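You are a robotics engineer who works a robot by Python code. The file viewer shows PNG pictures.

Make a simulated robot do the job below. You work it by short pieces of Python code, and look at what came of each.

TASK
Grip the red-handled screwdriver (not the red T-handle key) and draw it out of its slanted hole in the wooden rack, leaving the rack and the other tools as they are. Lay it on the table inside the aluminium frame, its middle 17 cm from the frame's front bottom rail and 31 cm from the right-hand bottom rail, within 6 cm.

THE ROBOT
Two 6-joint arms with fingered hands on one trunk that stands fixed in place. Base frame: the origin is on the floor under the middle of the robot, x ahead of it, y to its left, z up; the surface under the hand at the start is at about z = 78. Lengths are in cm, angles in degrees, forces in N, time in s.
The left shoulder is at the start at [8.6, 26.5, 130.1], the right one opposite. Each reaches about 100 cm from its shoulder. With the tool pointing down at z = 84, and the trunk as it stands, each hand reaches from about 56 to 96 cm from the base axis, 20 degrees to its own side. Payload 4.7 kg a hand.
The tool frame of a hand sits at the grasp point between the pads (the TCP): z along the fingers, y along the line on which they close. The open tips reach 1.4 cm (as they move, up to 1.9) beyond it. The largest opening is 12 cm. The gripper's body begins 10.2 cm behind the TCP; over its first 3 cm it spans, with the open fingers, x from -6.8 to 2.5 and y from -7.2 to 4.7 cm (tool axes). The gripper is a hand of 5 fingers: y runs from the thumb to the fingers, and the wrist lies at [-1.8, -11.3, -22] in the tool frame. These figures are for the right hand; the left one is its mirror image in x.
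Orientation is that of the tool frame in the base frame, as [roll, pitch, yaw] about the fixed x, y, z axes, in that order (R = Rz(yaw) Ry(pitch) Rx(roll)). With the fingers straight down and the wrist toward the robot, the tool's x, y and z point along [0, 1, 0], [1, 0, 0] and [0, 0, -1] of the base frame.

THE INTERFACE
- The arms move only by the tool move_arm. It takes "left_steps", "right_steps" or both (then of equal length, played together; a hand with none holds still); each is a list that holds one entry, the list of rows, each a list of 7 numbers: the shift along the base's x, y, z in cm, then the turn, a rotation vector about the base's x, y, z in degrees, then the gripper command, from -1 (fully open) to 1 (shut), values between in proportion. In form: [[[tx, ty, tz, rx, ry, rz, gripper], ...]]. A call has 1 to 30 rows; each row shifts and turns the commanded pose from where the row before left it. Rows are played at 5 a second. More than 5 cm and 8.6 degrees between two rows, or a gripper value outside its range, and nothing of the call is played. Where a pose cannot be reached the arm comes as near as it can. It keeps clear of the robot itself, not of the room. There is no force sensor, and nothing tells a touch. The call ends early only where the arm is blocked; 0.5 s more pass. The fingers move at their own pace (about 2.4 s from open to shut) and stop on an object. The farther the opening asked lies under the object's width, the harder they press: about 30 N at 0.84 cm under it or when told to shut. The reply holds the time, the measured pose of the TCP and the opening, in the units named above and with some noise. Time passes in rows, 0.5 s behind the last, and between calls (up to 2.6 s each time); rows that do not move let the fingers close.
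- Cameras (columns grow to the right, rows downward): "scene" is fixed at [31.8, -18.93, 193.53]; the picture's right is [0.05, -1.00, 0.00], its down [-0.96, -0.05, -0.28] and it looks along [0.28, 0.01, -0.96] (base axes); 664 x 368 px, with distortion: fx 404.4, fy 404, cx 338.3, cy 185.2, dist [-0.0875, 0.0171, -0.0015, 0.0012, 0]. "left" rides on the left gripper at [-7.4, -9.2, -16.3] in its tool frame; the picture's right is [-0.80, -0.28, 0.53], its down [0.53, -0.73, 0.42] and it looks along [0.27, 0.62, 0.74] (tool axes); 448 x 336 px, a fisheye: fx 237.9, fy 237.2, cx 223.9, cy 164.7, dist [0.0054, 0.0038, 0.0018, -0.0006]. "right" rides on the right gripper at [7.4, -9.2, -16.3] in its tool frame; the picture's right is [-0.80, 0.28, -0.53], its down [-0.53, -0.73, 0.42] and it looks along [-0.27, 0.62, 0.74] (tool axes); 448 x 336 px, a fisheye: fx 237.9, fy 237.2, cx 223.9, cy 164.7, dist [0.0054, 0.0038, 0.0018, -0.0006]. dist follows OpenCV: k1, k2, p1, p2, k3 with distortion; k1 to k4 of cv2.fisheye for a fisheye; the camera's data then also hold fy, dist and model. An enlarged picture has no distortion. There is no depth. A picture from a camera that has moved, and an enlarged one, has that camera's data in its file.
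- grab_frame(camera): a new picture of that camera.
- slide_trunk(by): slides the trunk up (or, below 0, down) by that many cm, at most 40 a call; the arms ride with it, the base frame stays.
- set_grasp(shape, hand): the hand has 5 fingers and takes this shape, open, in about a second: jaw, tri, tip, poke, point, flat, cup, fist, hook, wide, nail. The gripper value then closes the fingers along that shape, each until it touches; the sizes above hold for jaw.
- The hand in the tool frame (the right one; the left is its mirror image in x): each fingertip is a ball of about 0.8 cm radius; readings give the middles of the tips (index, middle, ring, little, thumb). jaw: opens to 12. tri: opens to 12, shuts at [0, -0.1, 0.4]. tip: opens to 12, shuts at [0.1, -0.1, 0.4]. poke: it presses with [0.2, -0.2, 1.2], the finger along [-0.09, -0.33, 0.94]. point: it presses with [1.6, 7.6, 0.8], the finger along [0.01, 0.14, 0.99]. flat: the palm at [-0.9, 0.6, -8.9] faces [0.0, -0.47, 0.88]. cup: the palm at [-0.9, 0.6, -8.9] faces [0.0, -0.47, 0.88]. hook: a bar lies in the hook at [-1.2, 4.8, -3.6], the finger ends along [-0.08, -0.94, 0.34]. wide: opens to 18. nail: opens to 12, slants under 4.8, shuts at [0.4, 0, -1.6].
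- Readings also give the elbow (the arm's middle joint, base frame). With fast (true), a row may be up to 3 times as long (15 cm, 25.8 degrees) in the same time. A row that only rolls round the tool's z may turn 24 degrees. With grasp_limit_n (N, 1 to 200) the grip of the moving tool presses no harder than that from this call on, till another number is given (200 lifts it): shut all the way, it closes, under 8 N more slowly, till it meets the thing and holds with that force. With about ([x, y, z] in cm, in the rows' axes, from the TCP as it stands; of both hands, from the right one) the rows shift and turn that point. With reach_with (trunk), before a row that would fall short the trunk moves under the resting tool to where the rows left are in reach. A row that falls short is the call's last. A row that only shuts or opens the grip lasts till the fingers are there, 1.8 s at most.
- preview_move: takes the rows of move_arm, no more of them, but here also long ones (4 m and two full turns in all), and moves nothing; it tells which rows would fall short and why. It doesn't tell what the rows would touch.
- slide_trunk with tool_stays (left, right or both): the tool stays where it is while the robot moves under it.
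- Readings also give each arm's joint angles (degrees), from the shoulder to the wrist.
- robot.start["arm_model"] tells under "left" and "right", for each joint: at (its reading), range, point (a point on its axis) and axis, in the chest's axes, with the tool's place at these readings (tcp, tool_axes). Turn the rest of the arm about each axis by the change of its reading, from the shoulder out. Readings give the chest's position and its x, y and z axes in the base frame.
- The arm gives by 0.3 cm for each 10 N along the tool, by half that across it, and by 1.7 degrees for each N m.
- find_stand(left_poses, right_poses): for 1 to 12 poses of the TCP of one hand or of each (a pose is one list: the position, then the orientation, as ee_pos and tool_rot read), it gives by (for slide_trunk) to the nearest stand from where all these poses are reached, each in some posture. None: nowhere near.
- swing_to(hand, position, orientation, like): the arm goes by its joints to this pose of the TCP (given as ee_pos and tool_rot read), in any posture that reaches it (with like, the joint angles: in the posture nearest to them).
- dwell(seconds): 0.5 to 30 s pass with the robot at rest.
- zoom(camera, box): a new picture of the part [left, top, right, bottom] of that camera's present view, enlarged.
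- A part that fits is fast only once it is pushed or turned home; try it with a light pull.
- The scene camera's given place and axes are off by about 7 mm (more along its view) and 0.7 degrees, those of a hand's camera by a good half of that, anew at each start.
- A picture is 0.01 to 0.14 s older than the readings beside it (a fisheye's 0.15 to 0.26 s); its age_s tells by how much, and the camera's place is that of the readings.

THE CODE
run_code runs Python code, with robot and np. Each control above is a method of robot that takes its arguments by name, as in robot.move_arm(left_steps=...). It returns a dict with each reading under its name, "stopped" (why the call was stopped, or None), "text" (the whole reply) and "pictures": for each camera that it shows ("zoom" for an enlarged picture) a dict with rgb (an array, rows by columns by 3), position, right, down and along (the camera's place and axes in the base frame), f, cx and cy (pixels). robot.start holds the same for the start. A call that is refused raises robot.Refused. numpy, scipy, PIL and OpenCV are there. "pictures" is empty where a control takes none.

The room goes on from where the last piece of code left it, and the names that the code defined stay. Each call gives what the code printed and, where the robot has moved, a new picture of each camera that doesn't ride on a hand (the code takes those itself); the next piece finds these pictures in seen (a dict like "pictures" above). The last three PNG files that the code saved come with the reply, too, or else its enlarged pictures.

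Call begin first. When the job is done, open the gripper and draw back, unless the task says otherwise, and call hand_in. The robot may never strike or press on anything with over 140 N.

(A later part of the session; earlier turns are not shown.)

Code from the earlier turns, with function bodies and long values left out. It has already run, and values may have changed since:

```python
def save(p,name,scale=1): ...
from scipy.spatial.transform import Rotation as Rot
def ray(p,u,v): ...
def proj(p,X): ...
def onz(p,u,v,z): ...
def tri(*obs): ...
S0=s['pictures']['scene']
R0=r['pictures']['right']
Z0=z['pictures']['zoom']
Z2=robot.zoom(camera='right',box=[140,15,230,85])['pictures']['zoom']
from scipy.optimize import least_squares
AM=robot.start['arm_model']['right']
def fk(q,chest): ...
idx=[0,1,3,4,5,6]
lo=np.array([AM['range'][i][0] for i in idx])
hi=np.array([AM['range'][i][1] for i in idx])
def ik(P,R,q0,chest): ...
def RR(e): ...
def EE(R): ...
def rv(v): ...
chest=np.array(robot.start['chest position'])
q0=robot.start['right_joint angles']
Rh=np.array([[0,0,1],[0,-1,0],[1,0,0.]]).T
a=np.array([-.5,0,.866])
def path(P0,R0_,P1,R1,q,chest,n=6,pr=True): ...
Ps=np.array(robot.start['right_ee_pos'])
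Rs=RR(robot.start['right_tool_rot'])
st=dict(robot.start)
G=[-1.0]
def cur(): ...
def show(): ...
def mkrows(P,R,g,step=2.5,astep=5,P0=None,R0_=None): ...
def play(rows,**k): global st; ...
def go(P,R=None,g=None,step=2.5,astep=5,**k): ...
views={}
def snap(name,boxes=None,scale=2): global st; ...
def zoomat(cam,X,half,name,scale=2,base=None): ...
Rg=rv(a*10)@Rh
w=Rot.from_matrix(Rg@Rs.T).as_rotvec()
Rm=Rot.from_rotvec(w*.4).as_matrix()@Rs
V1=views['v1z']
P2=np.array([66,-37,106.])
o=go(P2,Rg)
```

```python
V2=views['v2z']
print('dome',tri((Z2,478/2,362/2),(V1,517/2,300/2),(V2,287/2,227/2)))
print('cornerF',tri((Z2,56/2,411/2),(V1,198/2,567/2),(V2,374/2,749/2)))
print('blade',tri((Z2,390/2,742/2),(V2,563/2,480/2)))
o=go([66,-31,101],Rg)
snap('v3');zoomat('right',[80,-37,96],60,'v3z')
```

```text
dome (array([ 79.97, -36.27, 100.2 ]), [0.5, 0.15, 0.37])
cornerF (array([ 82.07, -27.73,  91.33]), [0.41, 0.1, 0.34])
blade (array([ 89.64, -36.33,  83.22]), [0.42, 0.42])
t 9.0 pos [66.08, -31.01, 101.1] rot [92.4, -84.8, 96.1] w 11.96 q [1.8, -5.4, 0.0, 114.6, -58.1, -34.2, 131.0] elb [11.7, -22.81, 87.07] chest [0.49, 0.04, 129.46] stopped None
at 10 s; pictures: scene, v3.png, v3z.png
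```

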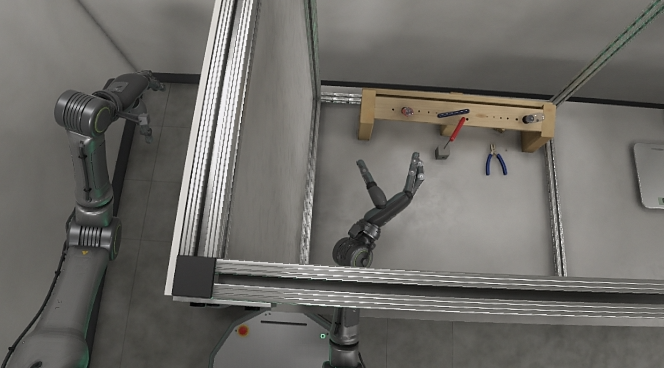

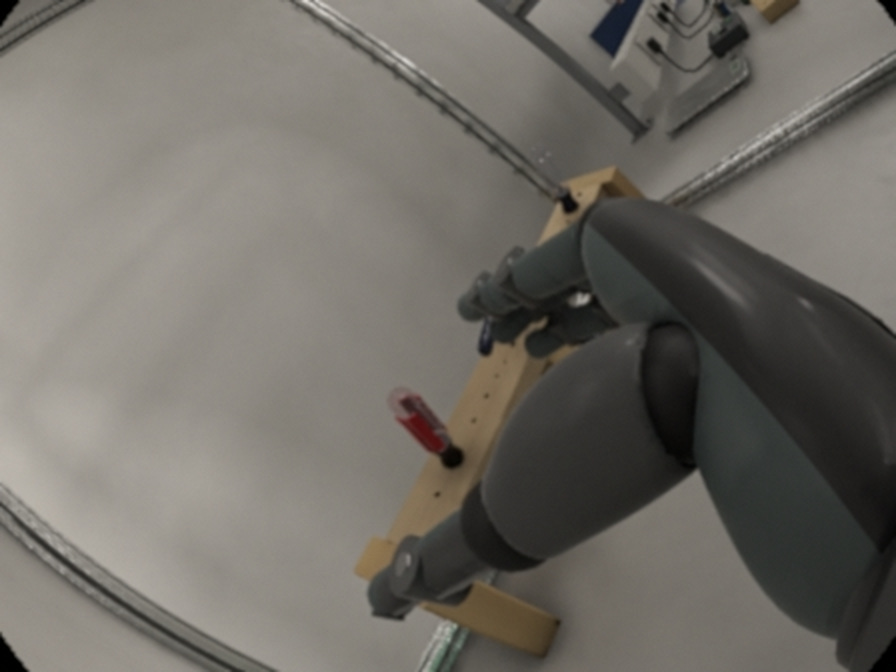

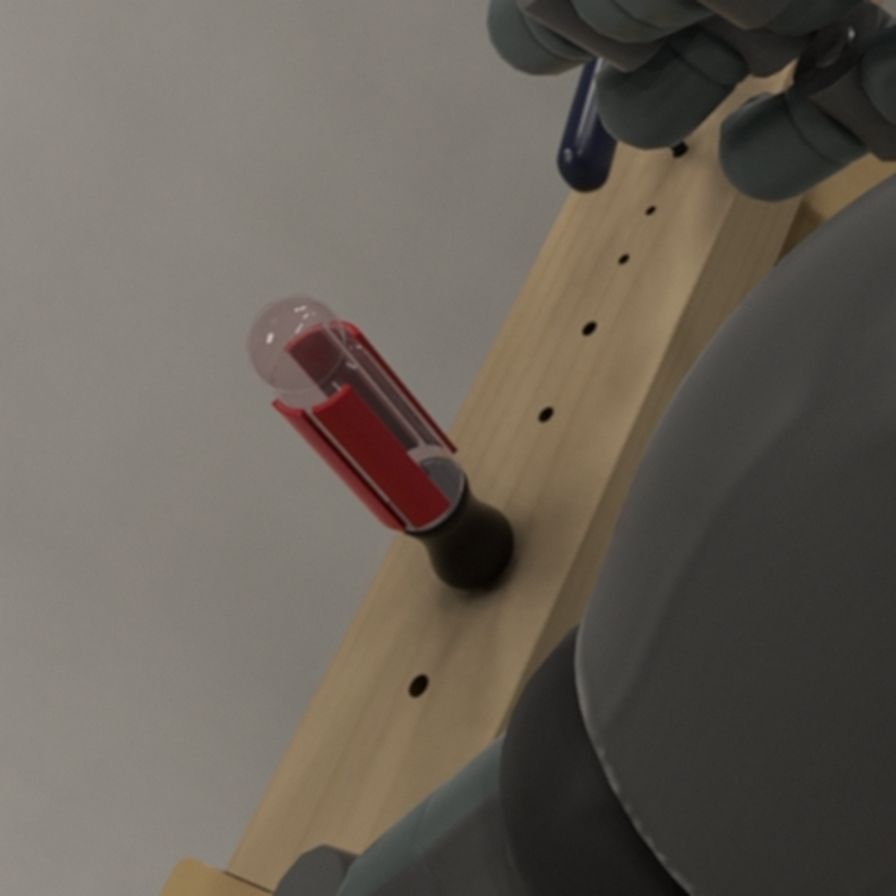

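```python
V3=views['v3z'];R0['tool']=(Ps,Rs);views['R0']=R0
Z1=robot.zoom(camera='scene',box=[350,75,470,175])['pictures']['zoom'];save(Z1,'z1.png',2);views['Z1']=Z1
print(Z1['rgb'].shape)
OBS={
 'dome':[('Z2',478,362),('v1z',517,300),('v2z',287,227),('v3z',297,345)],
 'hole1':[('Z2',314,480),('v1z',427,442),('v3z',418.5,685.5)],
 'hole3':[('Z2',570,677),('v1z',717,413),('v3z',546,414.5)],
 'hole4':[('Z2',655,747),('v1z',817,406),('v3z',589,328.5)],
 'hole5':[('Z2',727,805),('v3z',623.5,259)],
 'hole6':[('Z2',777,849),('v3z',650,210.5)],
 'cF':[('Z2',56,411),('v1z',198,567),('v2z',374,749)],
 'cB':[('Z2',203,251),('v1z',226,355),('v2z',218,640),('v3z',226,872)],
 'blade':[('Z2',390,742),('v2z',563,480)],
}
for k,v in OBS.items(): print(k,tri(*[(views[n],(u-.5)/2,(w-.5)/2) for n,u,w in v]))
o=go([69,-27,105],rv([0,12,0])@Rg)
snap('v4');zoomat('right',[81,-37,95],60,'v4z')
```

```text
(370, 664, 3)
dome (array([ 80.08, -36.29, 100.08]), [0.57, 0.09, 0.29, 0.21])
hole1 (array([ 84.83, -32.95,  92.3 ]), [0.41, 0.09, 0.35])
hole3 (array([ 84.68, -40.46,  92.41]), [0.42, 0.09, 0.37])
hole4 (array([ 84.52, -43.16,  92.42]), [0.42, 0.1, 0.37])
hole5 (array([ 84.33, -45.39,  92.48]), [0.39, 0.39])
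hole6 (array([ 84.17, -47.07,  92.45]), [0.4, 0.4])
cF (array([ 82.03, -27.73,  91.36]), [0.4, 0.09, 0.34])
cB (array([ 88.23, -27.76,  93.14]), [0.51, 0.07, 0.29, 0.28])
blade (array([ 89.56, -36.33,  83.29]), [0.41, 0.41])
t 10.6 pos [67.88, -28.38, 103.8] rot [156.0, -80.7, 32.8] w 11.96 q [7.9, -9.1, 0.0, 119.1, -46.9, -47.0, 110.3] elb [15.61, -19.77, 87.86] chest [0.47, 0.13, 129.4] stopped None
at 11 s; pictures: scene, z1.png, v4.png, v4z.png
```

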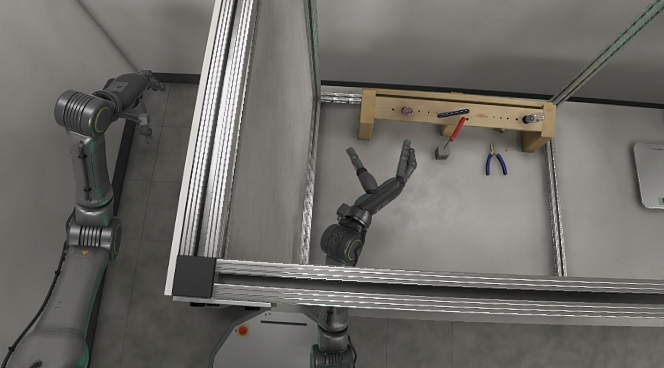

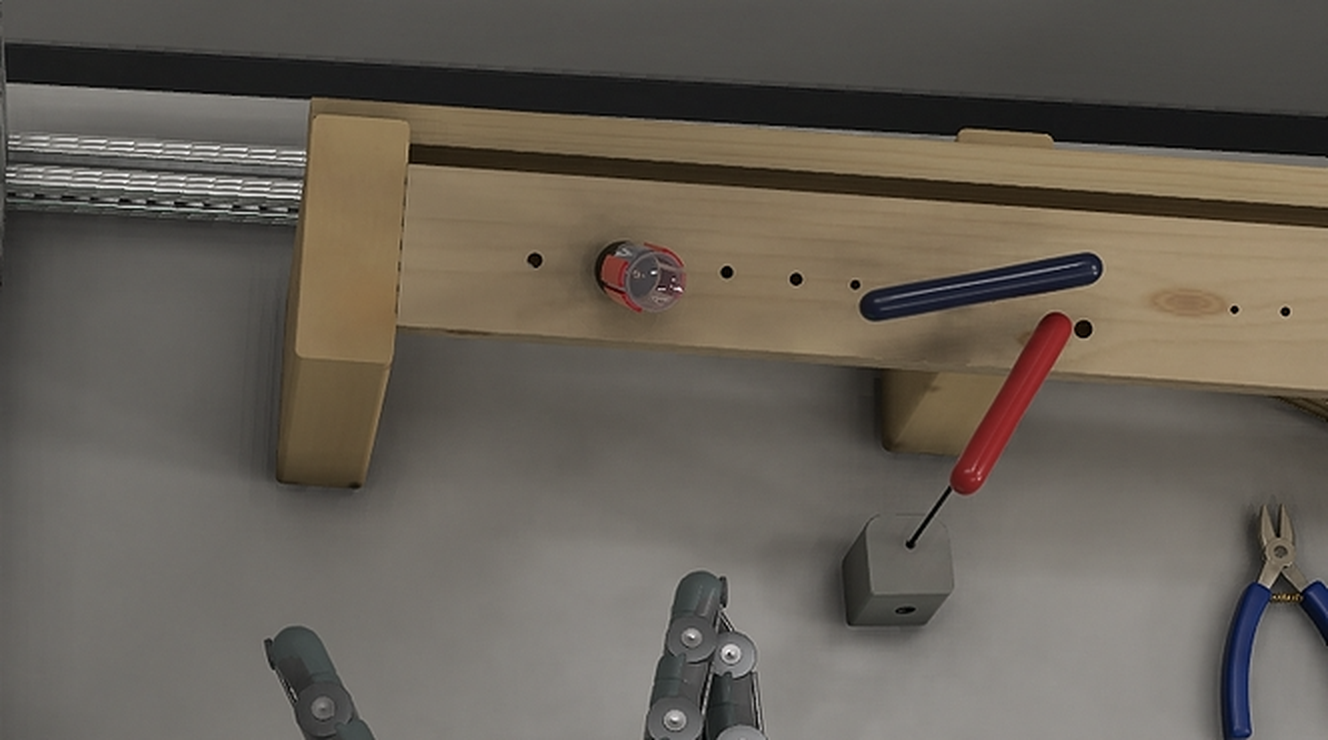

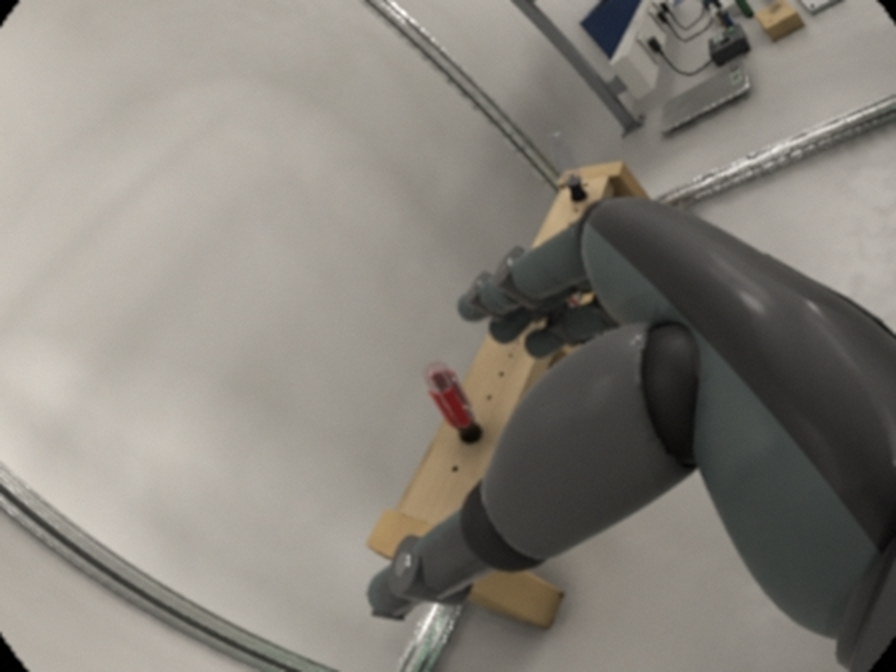

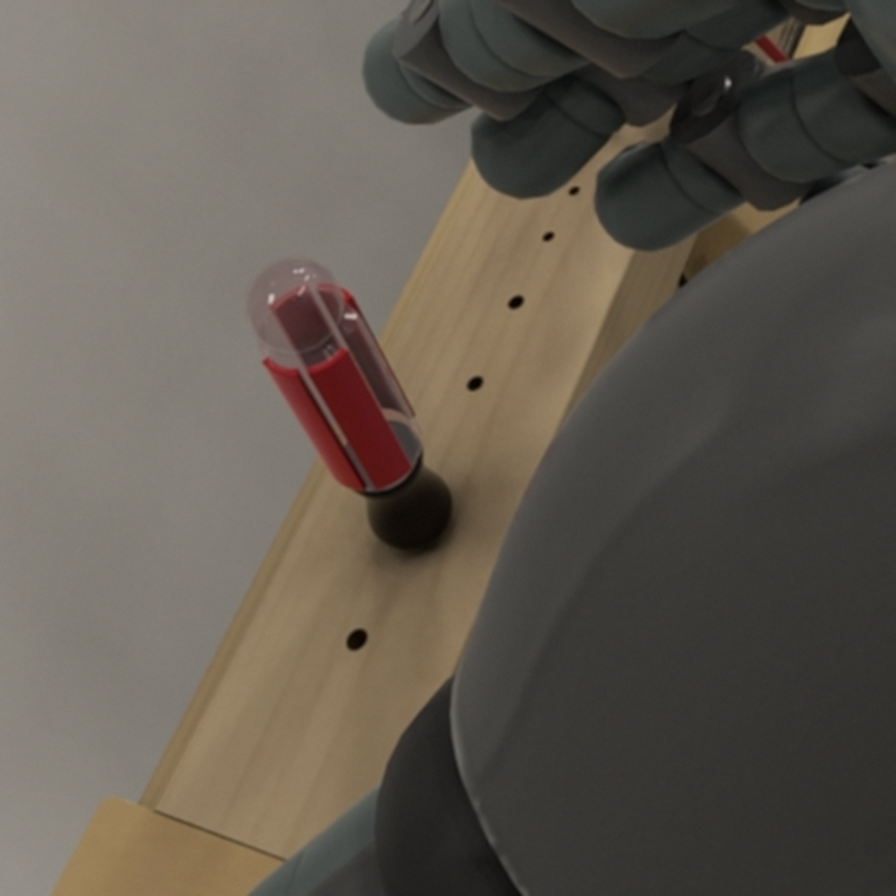

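```python
print(o['text'][:600]);print(o['text'][-500:])
for k,uv in dict(dome=(296,307),hole1=(357,639.5),hole3=(475,383.5),hole4=(516,302.5),hole5=(548,236.5),hole6=(574,190.5),cB=(155,809)).items(): OBS[k].append(('v4z',*uv))
for k,uv in dict(dome=(657,282),hole1=(535,260),hole3=(727,272),hole4=(796,279),hole5=(855,285),cF=(397,325),cB=(409,164)).items(): OBS[k].append(('Z1',*uv))
OBS['ball']=[('Z2',432,562),('v1z',557,424),('v3z',472,547),('v4z',410,508)]
def corr(p,x):
    q=dict(p)
    if 'tool' in p:
        R=p['tool'][1];dR=R@rv(x[3:6])@R.T;dp=R@x[0:3]
    else:
        dR=rv(x[9:12]);dp=x[6:9]
    q['position']=np.array(p['position'])+dp
    for k in('right','down','along'): q[k]=dR@np.array(p[k])
    return q
def BA():
    names=list(OBS);X0=np.array([tri(*[(views[n],(u-.5)/2,(w-.5)/2) for n,u,w in OBS[k]])[0] for k in names])
    vn=sorted({n for k in names for n,_,_ in OBS[k] if 'tool' in views[n]})
    def f(x,rep=False):
        res=[x[0:3]/.3,x[3:6]/.35,x[6:9]/.6,x[9:12]/.6]
        X=x[12:12+3*len(names)].reshape(-1,3);J=x[12+3*len(names):].reshape(-1,6)
        res+= [(J[:,:3]/.04).ravel(),(J[:,3:]/.08).ravel()]
        C={}
        for n in {n for k in names for n,_,_ in OBS[k]}:
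            y=x[:12].copy()
            if n in vn: y[:6]+=J[vn.index(n)]
            C[n]=corr(views[n],y)
        for k,Xk in zip(names,X):
            for n,u,w in OBS[k]:
                e=proj(C[n],Xk)[0]-[(u-.5)/2,(w-.5)/2];sg=2 if k in('dome','ball','blade') else .7
                res.append(e/sg)
                if rep and np.abs(e).max()>1.5: print(k,n,e)
        return np.concatenate(res)
    s_=least_squares(f,np.r_[np.zeros(12),X0.ravel(),np.zeros(6*len(vn))]);f(s_.x,True)
    sd=np.sqrt(np.diag(np.linalg.inv(s_.jac.T@s_.jac)))
    print('cam',s_.x[:12],'sd',sd[:12],'cost',s_.cost)
    PT={k:s_.x[12+3*i:15+3*i] for i,k in enumerate(names)}
    for i,k in enumerate(names): print(k,PT[k],sd[12+3*i:15+3*i])
    return s_.x[:12],PT
CX,PT=BA()
for k in ('ball','blade'):
    d=PT['dome']-PT[k];print(k,np.linalg.norm(d),d/np.linalg.norm(d))
d=PT['cB']-PT['cF'];print(np.degrees(np.arctan2(d[2],d[0])))
```

```text
time: 10.6
left_ee_pos: [72.89, 26.65, 107.61]
left_tool_rot: [-179.9, 0.0, 90.0]
left_gripper_width: 11.94
left_shape: jaw
left_fingertips: [[-0.68, 6.78, 0.33], [1.25, 6.78, 0.47], [3.37, 6.89, -0.02], [5.12, 6.66, -2.3], [0.0, -6.9, 0.33]]
left_joint angles: [46.3, 19.8, 0.0, 103.2, 17.3, -110.3, 16.3]
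left_elbow: [41.75, 36.5, 105.02]
right_ee_pos: [67.88, -28.38, 103.8]
right_tool_rot: [156.0, -80.7, 32.8]
right_gripper_width: 11.96
right_shape: jaw
right_fingertips: [[0.67, 6.77, 0.42], [-1.32, 6.79, 0.5], [-3.32, 6.9, 0.01], [-5.1, 6.75, -2.22], [0.05, -6.9, 0.32]]
right_joint angles: [
, -2.22], [0.05, -6.9, 0.32]]
right_joint angles: [7.9, -9.1, 0.0, 119.1, -46.9, -47.0, 110.3]
right_elbow: [15.61, -19.77, 87.86]
right hand out of reach, approached as far as the arm can: row 3 (row 3: the arm would meet the robot's body; short by 2.0 cm and 4.0 degrees)
right joints allow a turn about the tool's z of: [0.0, -60.0]
trunk travel left (down, up): [-77.1, 16.9]
chest position: [0.47, 0.13, 129.4]
chest axes: [[1.0, -0.0001, -0.0039], [0.0001, 1.0, -0.0004], [0.0039, 0.0004, 1.0]]
dome Z2 [-0.54  2.38]
dome v1z [-1.1  -2.08]
cam [ 0.09  0.32  0.58  0.05  0.14  0.32 -0.48  0.01  1.22 -0.8  -0.3   0.11] sd [0.19 0.19 0.17 0.18 0.19 0.16 0.5  0.51 0.47 0.27 0.27 0.28] cost 14.464135284237017
dome [ 80.   -36.26 100.23] [0.24 0.17 0.22]
hole1 [ 84.65 -33.    92.52] [0.24 0.16 0.25]
hole3 [ 84.56 -40.39  92.54] [0.24 0.17 0.25]
hole4 [ 84.42 -43.05  92.52] [0.24 0.18 0.24]
hole5 [ 84.3  -45.31  92.52] [0.24 0.18 0.24]
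hole6 [ 84.16 -46.99  92.48] [0.24 0.19 0.24]
cF [ 82.07 -27.84  91.52] [0.25 0.16 0.27]
cB [ 87.91 -27.92  93.53] [0.26 0.16 0.26]
blade [ 90.02 -36.35  83.1 ] [0.61 0.19 0.51]
ball [ 84.26 -36.31  92.96] [0.28 0.17 0.27]
ball 8.417334829576838 [-0.51  0.01  0.86]
blade 19.842492521436892 [-0.5   0.    0.86]
18.959752088143357
at 11 s; pictures: none, as the robot has not moved
```

```python
C=lambda n: corr(views[n],CX)
views['Z0']=Z0;views['S0']=S0
h=lambda u,v:((u-.5)/2,(v-.5)/2)
print('redT',tri((C('Z1'),*h(966,480)),(C('R0'),*h(435,204)),(C('v1'),*h(433,423))),tri((C('Z1'),*h(1056,327)),(C('R0'),*h(479,192)),(C('v1'),*h(451,377))))
print('blueT',tri((C('Z1'),*h(875,305)),(C('v3z'),*h(585,165))))
print('foot',tri((C('Z1'),*h(360,488)),(C('v1'),*h(236,511)),(C('v3'),*h(558,623))))
V4=C('v4z');print('dome r',48/2/V4['f']*np.linalg.norm(PT['dome']-V4['position']))
a=PT['dome']-PT['blade'];a/=np.linalg.norm(a)
Rg=rv(a*12)@Rh
GP=PT['dome']-3.2*a
print('GP',GP,a,Rg.T@a)
Ppre=GP-8.5*Rg[:,2]
rows=mkrows([68,-35,101],Rg,0)+mkrows(Ppre,Rg,0,P0=np.array([68,-35,101.]),R0_=Rg)
print(robot.preview_move(right_steps=[rows])['text'])
go([68,-35,101],Rg,g=0)
o=go(Ppre,Rg,g=0,step=1.5);print(st['right_fingertips'])
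snap('v5');zoomat('right',GP,70,'v5z')
```

```text
redT (array([ 75.13, -48.52,  95.58]), [0.11, 0.03, 0.13]) (array([ 81.64, -52.05,  95.21]), [0.01, 0.03, 0.04])
blueT (array([ 81.91, -45.3 ,  95.54]), [0.09, 0.09])
foot (array([ 80.79, -27.48,  78.68]), [0.15, 0.09, 0.17])
dome r 1.0099346756937966
GP [ 81.62 -36.28  97.46] [-0.5   0.    0.86] [ 0.86 -0.   -0.5 ]
every row is in reach
right fingertips at the last pose, as now bent (base frame): [[74.9, -44.4, 99.0], [75.0, -44.6, 97.0], [74.6, -44.9, 95.0], [72.4, -45.3, 93.2], [72.3, -31.1, 96.9]]
t 12.2 pos [68.06, -34.92, 101.01] rot [98.2, -84.1, 92.3] w 6.66 q [4.0, 3.6, 0.0, 112.4, -51.2, -36.1, 132.6] elb [12.85, -29.21, 87.29] chest [0.47, 0.08, 129.4] stopped None
t 13.9 pos [73.3, -37.95, 97.55] rot [93.4, -84.1, 97.1] w 5.93 q [8.9, 8.7, 0.0, 99.1, -59.1, -33.1, 147.9] elb [17.08, -32.84, 88.23] chest [0.54, -0.07, 129.34] stopped None
[[0.66, 3.81, 0.49], [-1.28, 3.82, 0.57], [-3.25, 3.88, -0.02], [-4.93, 4.1, -1.37], [0.04, -3.96, 0.34]]
at 14 s; pictures: scene, v5.png, v5z.png
```

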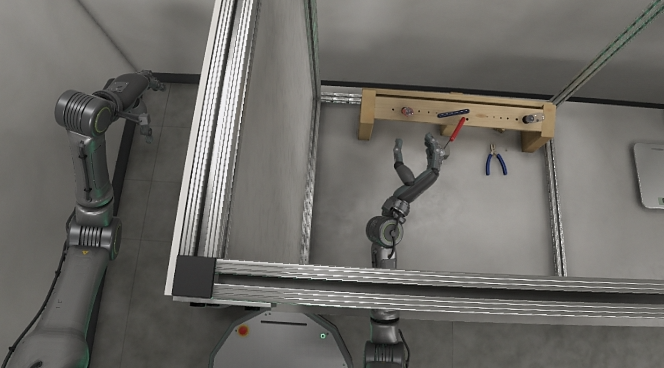

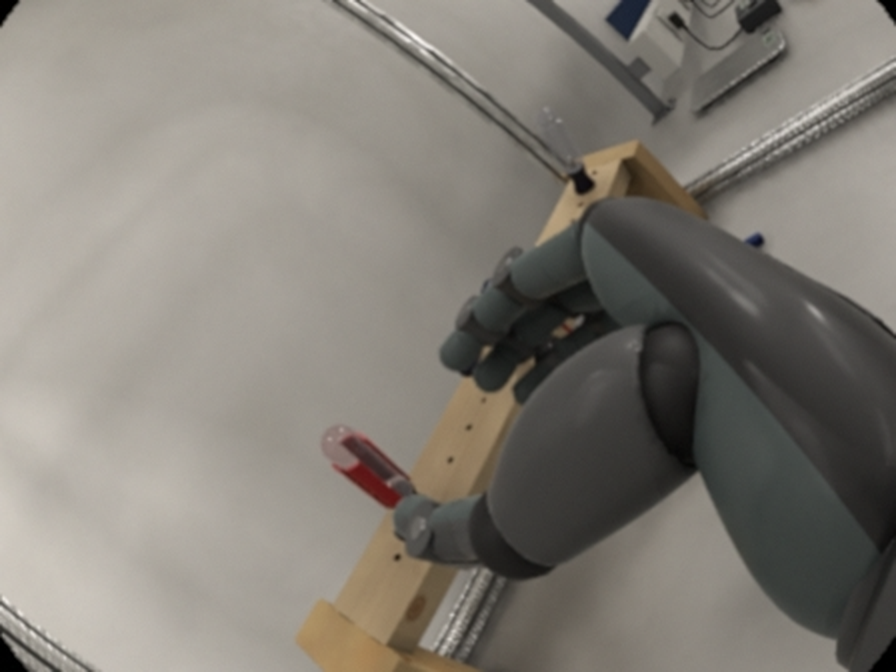

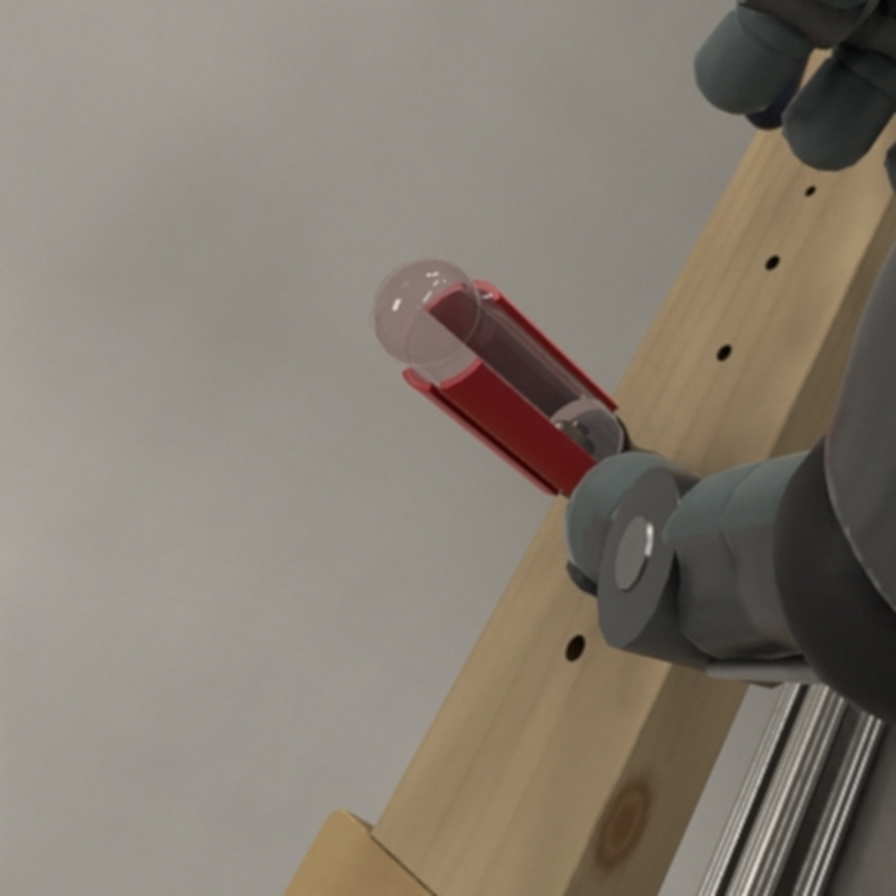

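```python
for k,uv in dict(dome=(427,313),hole1=(575.5,648),hole3=(724,353),hole4=(772,263),hole5=(810.5,191),cB=(372,833)).items(): OBS[k].append(('v5z',*uv))
CX,PT=BA()
a=PT['dome']-PT['blade'];a/=np.linalg.norm(a);GP=PT['dome']-3.2*a;print(a,GP)
# fingertip check in the hand camera
p,R=cur();V5=C('v5z')
for t in st['right_fingertips'][:2]+st['right_fingertips'][4:]: print(proj(V5,p+R@np.array(t))*2+.5,proj(views['v5z'],p+R@np.array(t))*2+.5)
# lay-down orientation: handle axis horizontal, tool y horizontal
at=Rg.T@a
def Rlay(yaw,tipdown=0):
    # tip toward -y at yaw 0
    A=np.stack([at,[0,1,0],np.cross(at,[0,1,0])],1)
    av=np.array([0,np.cos(np.radians(tipdown)),np.sin(np.radians(tipdown))]);yv=np.array([1,0,0.])
    B=np.stack([av,yv,np.cross(av,yv)],1)
    return rv([0,0,yaw])@Rot.from_matrix(B@np.linalg.inv(A)).as_matrix()
for dz in (0,3):
    ch=np.array(st['chest position'])+[0,0,dz];print('dz',dz)
    q=path(p,R,GP,Rg,st['right_joint angles'],ch,n=2)
    q=path(GP,Rg,GP+14*a,Rg,q,ch,n=2)
    for yaw in (0,-20,20):
        Rl=Rlay(yaw);print('yaw',yaw)
        q1=path(GP+14*a,Rg,np.array([62,-42,108.]),Rg,q,ch,n=2,pr=False)
        q1=path(np.array([62,-42,108.]),Rg,np.array([54,-46,95.]),Rl,q1,ch,n=4)
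        q1=path(np.array([54,-46,95.]),Rl,np.array([51,-46,80.]),Rl,q1,ch,n=2,pr=False)
```

```text
dome Z2 [-0.47  2.42]
dome v1z [-1.09 -1.99]
cam [ 0.07  0.37  0.59  0.12  0.09  0.36 -0.54  0.04  1.36 -0.79 -0.34  0.08] sd [0.19 0.19 0.16 0.17 0.18 0.16 0.5  0.51 0.45 0.26 0.27 0.27] cost 16.084351114729746
dome [ 80.14 -36.31 100.09] [0.22 0.16 0.2 ]
hole1 [ 84.82 -33.04  92.34] [0.22 0.16 0.22]
hole3 [ 84.72 -40.45  92.36] [0.22 0.16 0.21]
hole4 [ 84.58 -43.12  92.34] [0.21 0.17 0.21]
hole5 [ 84.47 -45.4   92.34] [0.22 0.17 0.21]
hole6 [ 84.31 -47.07  92.3 ] [0.22 0.17 0.21]
cF [ 82.23 -27.86  91.33] [0.23 0.16 0.24]
cB [ 88.1  -27.94  93.34] [0.23 0.16 0.23]
blade [ 90.23 -36.41  82.85] [0.59 0.18 0.48]
ball [ 84.42 -36.36  92.79] [0.27 0.17 0.24]
[-0.5   0.    0.86] [ 81.75 -36.33  97.33]
[[745.95  75.98]] [[730.91  76.24]]
[[829.58 132.19]] [[812.35 131.47]]
[[640.91 532.11]] [[623.19 514.56]]
dz 0
   [ 77.55 -37.15  97.43] [ 15.   8.   0.  91. -63. -33. 152.] 0.0 elb [ 22. -32.  89.] wr [ 54. -30.  95.]
   [ 81.75 -36.33  97.33] [ 20.   8.   0.  82. -67. -32. 157.] 0.0 elb [ 26. -32.  91.] wr [ 58. -29.  95.]
   [ 78.22 -36.3  103.37] [ 17.   9.   0.  97. -52. -38. 139.] 0.0 elb [ 24. -32.  90.] wr [ 55. -29. 101.]
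   [ 74.68 -36.26 109.42] [ 17.  10.   0. 110. -41. -47. 126.] 0.0 elb [ 23. -33.  90.] wr [ 51. -29. 107.]
yaw 0
   [ 62. -42. 108.] [ -0.  19.   0. 127. -35. -49. 130.] 0.0 elb [ 10. -41.  89.] wr [ 38. -35. 105.]
   [ 60.   -43.   104.75] [ -3.  34.   0. 132. -12. -56. 100.] 0.0 elb [  8. -51.  94.] wr [ 36. -40. 109.]
   [ 58.  -44.  101.5] [ -0.  44.   0. 134.   6. -69.  70.] 0.0 elb [ 10. -56.  99.] wr [ 36. -42. 113.]
   [ 56.   -45.    98.25] [  7.  41.   0. 133.  12. -88.  36.] 0.0 elb [ 15. -55.  98.] wr [ 39. -41. 116.]
   [ 54. -46.  95.] [  12.   29.    0.  129.    0. -105.   -3.] 0.0 elb [ 20. -47.  94.] wr [ 43. -36. 115.]
   [ 51. -46.  80.] [ -2.  18.   0. 118. -10. -79.  -5.] 0.0 elb [  9. -40.  89.] wr [ 40. -36. 100.]
yaw -20
   [ 62. -42. 108.] [ -0.  19.   0. 127. -35. -49. 130.] 0.0 elb [ 10. -41.  89.] wr [ 38. -35. 105.]
   [ 60.   -43.   104.75] [ -0.  32.   0. 133. -12. -65. 100.] 0.0 elb [ 10. -49.  93.] wr [ 36. -39. 110.]
   [ 58.  -44.  101.5] [  5.  38.   0. 135.   2. -85.  72.] 0.0 elb [ 14. -53.  96.] wr [ 38. -39. 115.]
   [ 56.   -45.    98.25] [  13.   33.    0.  132.    1. -105.   40.] 0.0 elb [ 20. -49.  96.] wr [ 42. -37. 117.]
   [ 54. -46.  95.] [  18.   21.    0.  124.  -18. -114.    2.] 0.0 elb [ 24. -41.  93.] wr [ 47. -33. 115.]
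   [ 51. -46.  80.] [  4.  13.   0. 114. -25. -90.   7.] 0.0 elb [ 13. -36.  88.] wr [ 44. -33. 100.]
yaw 20
   [ 62. -42. 108.] [ -0.  19.   0. 127. -35. -49. 130.] 0.0 elb [ 10. -41.  89.] wr [ 38. -35. 105.]
   [ 60.   -43.   104.75] [ -5.  36.   0. 129. -14. -46. 101.] 0.0 elb [  7. -52.  95.] wr [ 35. -42. 107.]
   [ 58.  -44.  101.5] [ -5.  49.   0. 130.   8. -51.  67.] 0.0 elb [  7. -59. 101.] wr [ 35. -45. 111.]
   [ 56.   -45.    98.25] [  0.  50.   0. 131.  23. -67.  30.] 0.0 elb [ 11. -59. 102.] wr [ 37. -45. 115.]
   [ 54. -46.  95.] [  7.  40.   0. 130.  20. -90.  -8.] 0.0 elb [ 16. -54.  97.] wr [ 40. -41. 115.]
   [ 51. -46.  80.] [ -6.  27.   0. 119.   9. -68. -18.] 0.0 elb [  6. -46.  91.] wr [ 37. -41. 100.]
dz 3
   [ 77.55 -37.15  97.43] [ 14.   8.   0.  86. -71. -31. 161.] 0.0 elb [ 21. -32.  92.] wr [ 54. -30.  95.]
   [ 81.75 -36.33  97.33] [ 20.   8.   0.  78. -76. -31. 166.] 0.0 elb [ 25. -31.  94.] wr [ 58. -29.  95.]
   [ 78.22 -36.3  103.37] [ 16.   8.   0.  94. -57. -35. 145.] 0.0 elb [ 23. -32.  93.] wr [ 55. -29. 101.]
   [ 74.68 -36.26 109.42] [ 15.   9.   0. 107. -45. -43. 130.] 0.0 elb [ 22. -33.  93.] wr [ 51. -29. 107.]
yaw 0
   [ 62. -42. 108.] [ -2.  17.   0. 123. -39. -44. 133.] 0.0 elb [  9. -39.  92.] wr [ 38. -35. 105.]
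   [ 60.   -43.   104.75] [ -5.  31.   0. 129. -15. -51.  99.] 0.0 elb [  7. -49.  96.] wr [ 36. -40. 109.]
   [ 58.  -44.  101.5] [ -2.  40.   0. 131.   3. -64.  67.] 0.0 elb [  9. -54. 100.] wr [ 36. -42. 113.]
   [ 56.   -45.    98.25] [  4.  38.   0. 131.   9. -84.  34.] 0.0 elb [ 14. -53.  99.] wr [ 39. -41. 116.]
   [ 54. -46.  95.] [ 10.  26.   0. 127.  -2. -99.  -4.] 0.0 elb [ 18. -45.  95.] wr [ 43. -36. 115.]
   [ 51. -46.  80.] [ -3.  17.   0. 114. -11. -74.  -5.] 0.0 elb [  8. -39.  91.] wr [ 40. -36. 100.]
yaw -20
   [ 62. -42. 108.] [ -2.  17.   0. 123. -39. -44. 133.] 0.0 elb [  9. -39.  92.] wr [ 38. -35. 105.]
   [ 60.   -43.   104.75] [ -3.  29.   0. 130. -15. -59.  99.] 0.0 elb [  8. -47.  95.] wr [ 36. -39. 110.]
   [ 58.  -44.  101.5] [  3.  35.   0. 133.  -1. -80.  71.] 0.0 elb [ 12. -51.  98.] wr [ 38. -39. 115.]
   [ 56.   -45.    98.25] [  10.   30.    0.  130.   -2. -100.   38.] 0.0 elb [ 18. -48.  97.] wr [ 42. -37. 117.]
   [ 54. -46.  95.] [  15.   19.    0.  122.  -20. -109.    3.] 0.0 elb [ 22. -40.  94.] wr [ 47. -33. 115.]
   [ 51. -46.  80.] [  2.  11.   0. 110. -26. -85.   9.] 0.0 elb [ 12. -35.  91.] wr [ 44. -33. 100.]
yaw 20
   [ 62. -42. 108.] [ -2.  17.   0. 123. -39. -44. 133.] 0.0 elb [  9. -39.  92.] wr [ 38. -35. 105.]
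   [ 60.   -43.   104.75] [ -7.  33.   0. 126. -16. -41. 100.] 0.0 elb [  5. -50.  96.] wr [ 35. -42. 107.]
   [ 58.  -44.  101.5] [ -7.  44.   0. 128.   7. -47.  64.] 0.0 elb [  6. -57. 102.] wr [ 35. -45. 111.]
   [ 56.   -45.    98.25] [ -2.  46.   0. 129.  21. -64.  27.] 0.0 elb [  9. -57. 103.] wr [ 37. -45. 115.]
   [ 54. -46.  95.] [  5.  37.   0. 128.  17. -86. -11.] 0.0 elb [ 14. -52.  99.] wr [ 40. -41. 115.]
   [ 51. -46.  80.] [ -7.  24.   0. 115.   7. -64. -20.] 0.0 elb [  5. -44.  93.] wr [ 37. -41. 100.]
at 14 s; pictures: none, as the robot has not moved
```

```python
o=robot.slide_trunk(by=1.5,tool_stays='right');st={**st,**o};show()
GP=PT['dome']-3.0*a
Pg=GP-Rg@np.array([0,-0.07,0.35])
print(Pg)
print(robot.preview_move(right_steps=[mkrows(Pg,Rg,0)])['text'])
go(Pg-3.5*Rg[:,2],Rg,step=1.2)
snap('v6');zoomat('right',GP,70,'v6z')
V=C('v6z');print(proj(V,[PT['dome'],PT['hole1'],PT['hole3']])*2+.5)
Z=robot.zoom(camera='scene',box=[360,85,470,175])['pictures']['zoom'];save(Z,'z1.png',2)
```

```text
t 15.5 pos [73.24, -37.96, 97.54] rot [94.1, -83.6, 96.3] w 5.93 q [8.7, 8.4, 0.0, 97.0, -62.9, -31.7, 151.6] elb [16.95, -32.7, 89.65] chest [0.53, -0.11, 130.8] stopped None
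[ 81.32 -36.46  97.52]
every row is in reach
right fingertips at the last pose, as now bent (base frame): [[82.5, -40.0, 98.6], [82.5, -40.2, 96.6], [82.1, -40.6, 94.7], [80.7, -41.2, 93.0], [80.9, -32.6, 97.1]]
t 16.7 pos [77.87, -37.17, 97.61] rot [92.2, -84.1, 98.2] w 5.93 q [14.6, 8.3, 0.0, 89.3, -66.2, -31.8, 155.7] elb [21.29, -32.26, 90.58] chest [0.58, -0.1, 130.8] stopped None
[[392.72 306.26]
 [554.47 722.55]
 [715.39 374.13]]
at 17 s; pictures: scene, v6.png, v6z.png, z1.png
```

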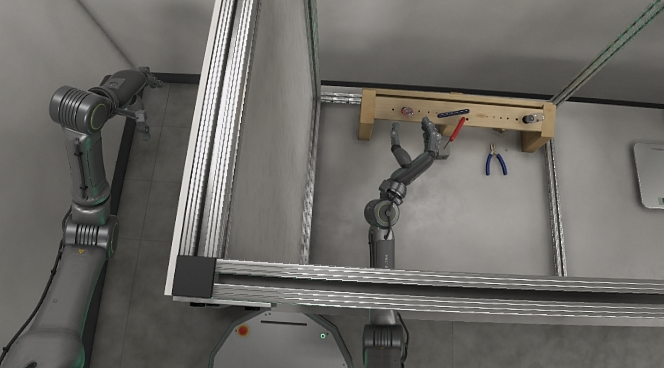

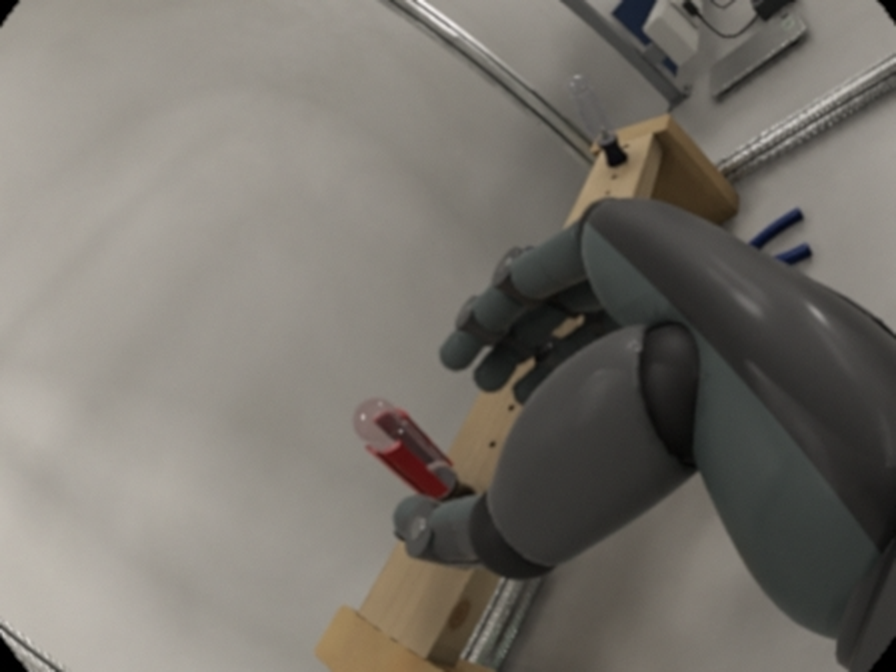

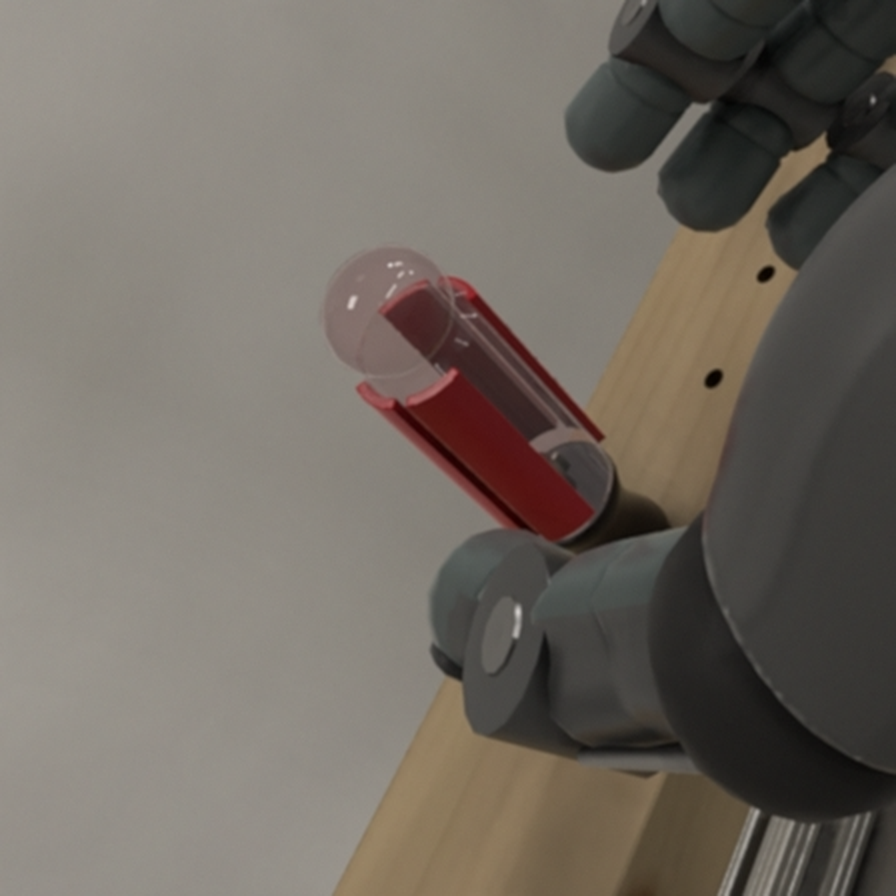

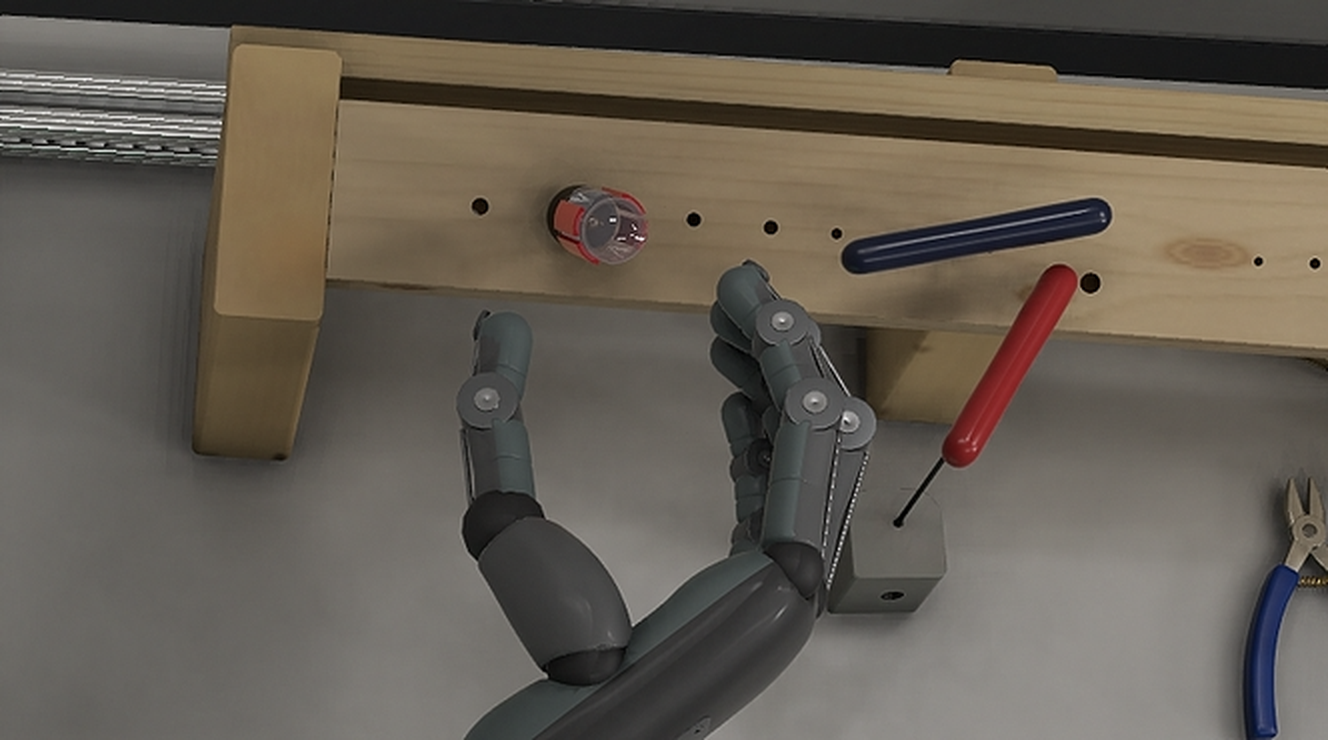

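```python
go(Pg,Rg,step=0.9)
G[0]=0.33;play([[0,0,0,0,0,0,G[0]]]*2);print(st['right_fingertips'])
snap('v7');zoomat('right',GP,70,'v7z')
V=C('v7z');print(proj(V,[PT['dome'],GP])*2+.5)
Z=robot.zoom(camera='scene',box=[375,90,445,145])['pictures']['zoom'];save(Z,'z1.png',2)
```

```text
t 18.4 pos [81.51, -36.46, 97.5] rot [98.3, -83.8, 92.2] w 5.93 q [19.2, 8.2, 0.0, 82.7, -69.3, -31.8, 158.7] elb [24.82, -31.86, 91.86] chest [0.59, -0.01, 130.66] stopped None
t 19.8 pos [81.51, -36.45, 97.53] rot [98.3, -83.8, 92.2] w 4.17 q [19.3, 8.1, 0.0, 82.7, -69.1, -31.8, 158.5] elb [24.82, -31.86, 91.86] chest [0.56, -0.02, 130.66] stopped None
[[0.69, 2.8, 0.46], [-1.3, 2.94, 0.53], [-3.31, 2.87, 0.03], [-5.03, 3.19, -1.42], [0.02, -3.05, 0.3]]
[[374.97 293.25]
 [473.17 416.9 ]]
at 20 s; pictures: scene, v7.png, v7z.png, z1.png
```

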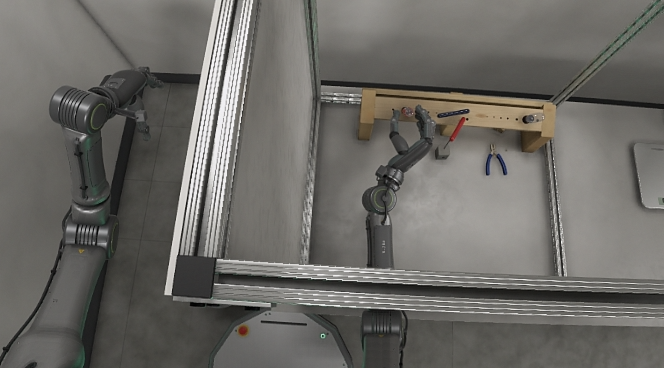

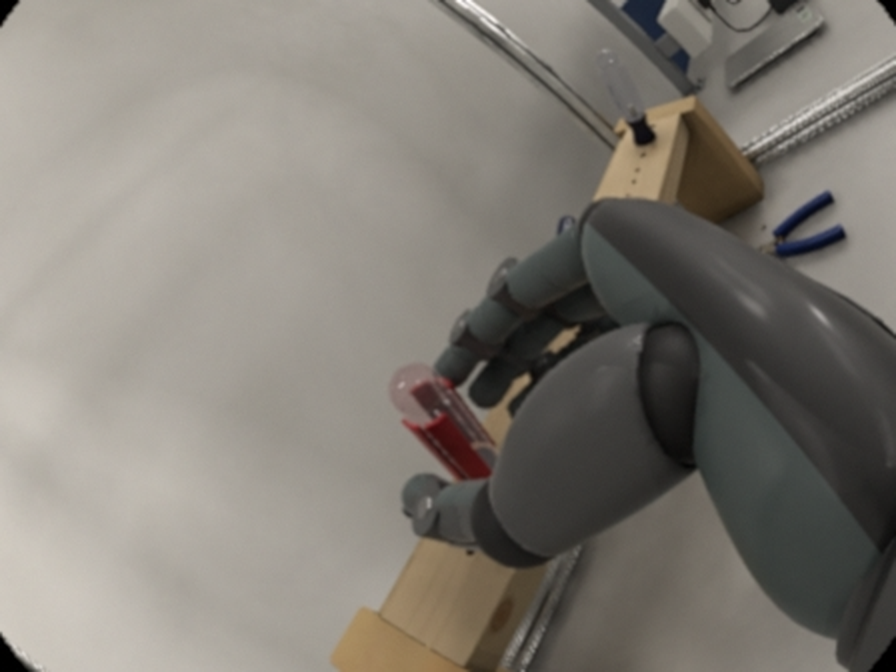

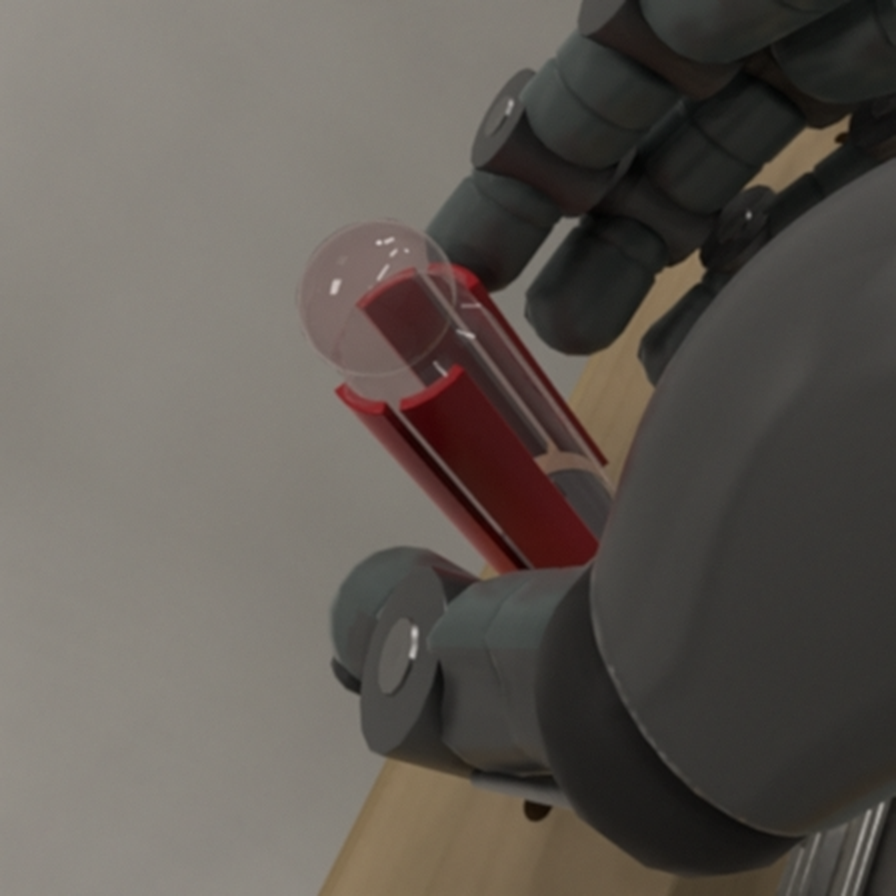

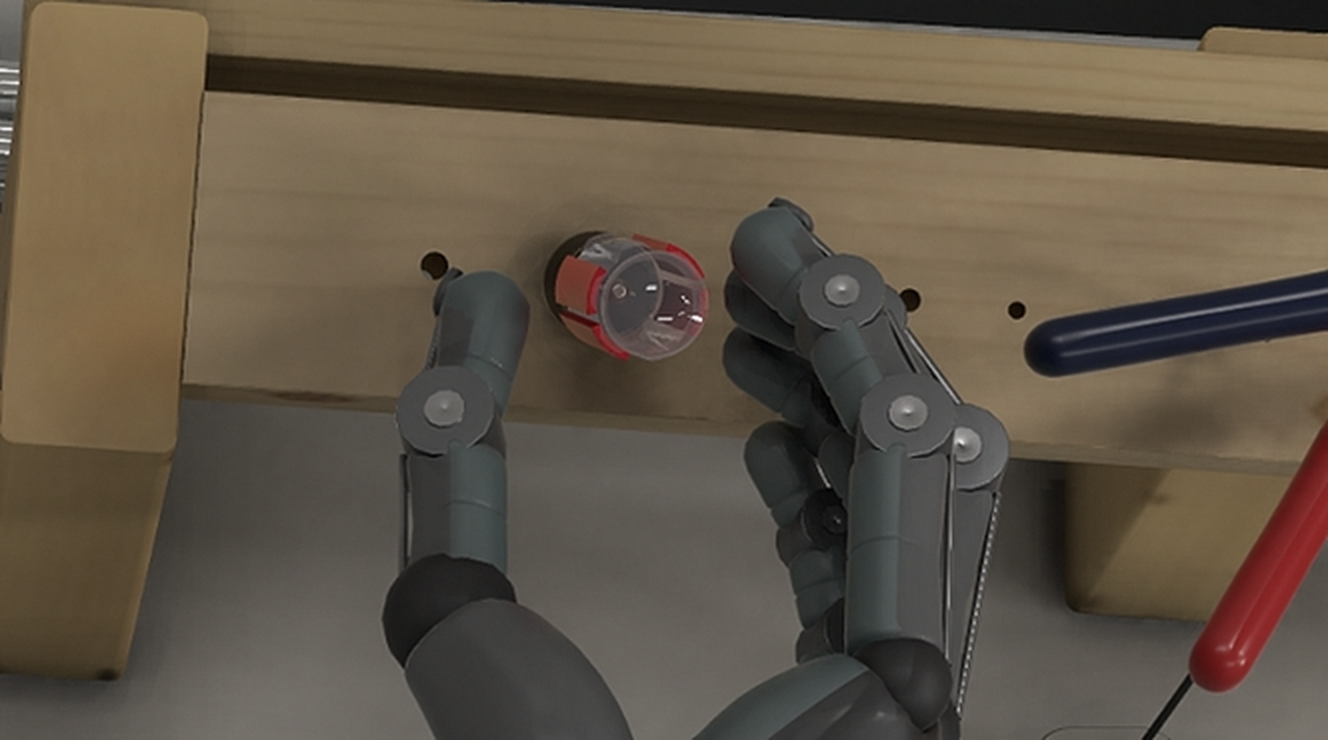

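```python
G[0]=1.0
play([[0,0,0,0,0,0,1.0]]*3,grasp_limit_n=6);print(st['right_fingertips'])
o=play([[0,0,0,0,0,0,1.0]]*3,grasp_limit_n=25);print(st['right_fingertips'])
print([l for l in o['text'].split('\n') if not l.startswith('left')][5:])
snap('v8');zoomat('right',GP,70,'v8z')
V=C('v8z');print(proj(V,[PT['dome'],GP])*2+.5)
Z=robot.zoom(camera='scene',box=[375,90,445,145])['pictures']['zoom'];save(Z,'z1.png',2)
```

```text
t 22.2 pos [81.5, -36.47, 97.51] rot [98.2, -83.7, 92.2] w 1.72 q [19.2, 8.1, 0.0, 82.7, -69.2, -31.8, 158.5] elb [24.82, -31.86, 91.86] chest [0.56, -0.03, 130.66] stopped None
[[0.82, 1.58, 0.49], [-1.26, 1.66, 0.48], [-3.22, 1.01, -0.03], [-5.02, 1.31, -1.41], [-0.03, -2.13, 0.41]]
t 23.1 pos [81.51, -36.46, 97.51] rot [99.1, -83.7, 91.4] w 1.48 q [19.2, 8.1, 0.0, 82.8, -69.1, -31.8, 158.4] elb [24.82, -31.86, 91.86] chest [0.56, -0.02, 130.66] stopped None
[[0.6, 1.66, 0.45], [-1.26, 1.66, 0.48], [-3.22, 1.01, -0.03], [-4.97, 1.17, -1.39], [0.04, -1.96, 0.22]]
['right_fingertips: [[0.6, 1.66, 0.45], [-1.26, 1.66, 0.48], [-3.22, 1.01, -0.03], [-4.97, 1.17, -1.39], [0.04, -1.96, 0.22]]', 'right_joint angles: [19.2, 8.1, 0.0, 82.8, -69.1, -31.8, 158.4]', 'right_elbow: [24.82, -31.86, 91.86]', "right joints allow a turn about the tool's z of: [80.0, -10.0]", 'trunk travel left (down, up): [-78.6, 15.4]', 'chest position: [0.56, -0.02, 130.66]', 'chest axes: [[1.0, 0.0, -0.0045], [0.0, 1.0, 0.0], [0.0045, 0.0, 1.0]]']
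[[375.43 295.59]
 [473.76 419.55]]
at 24 s; pictures: scene, v8.png, v8z.png, z1.png
```

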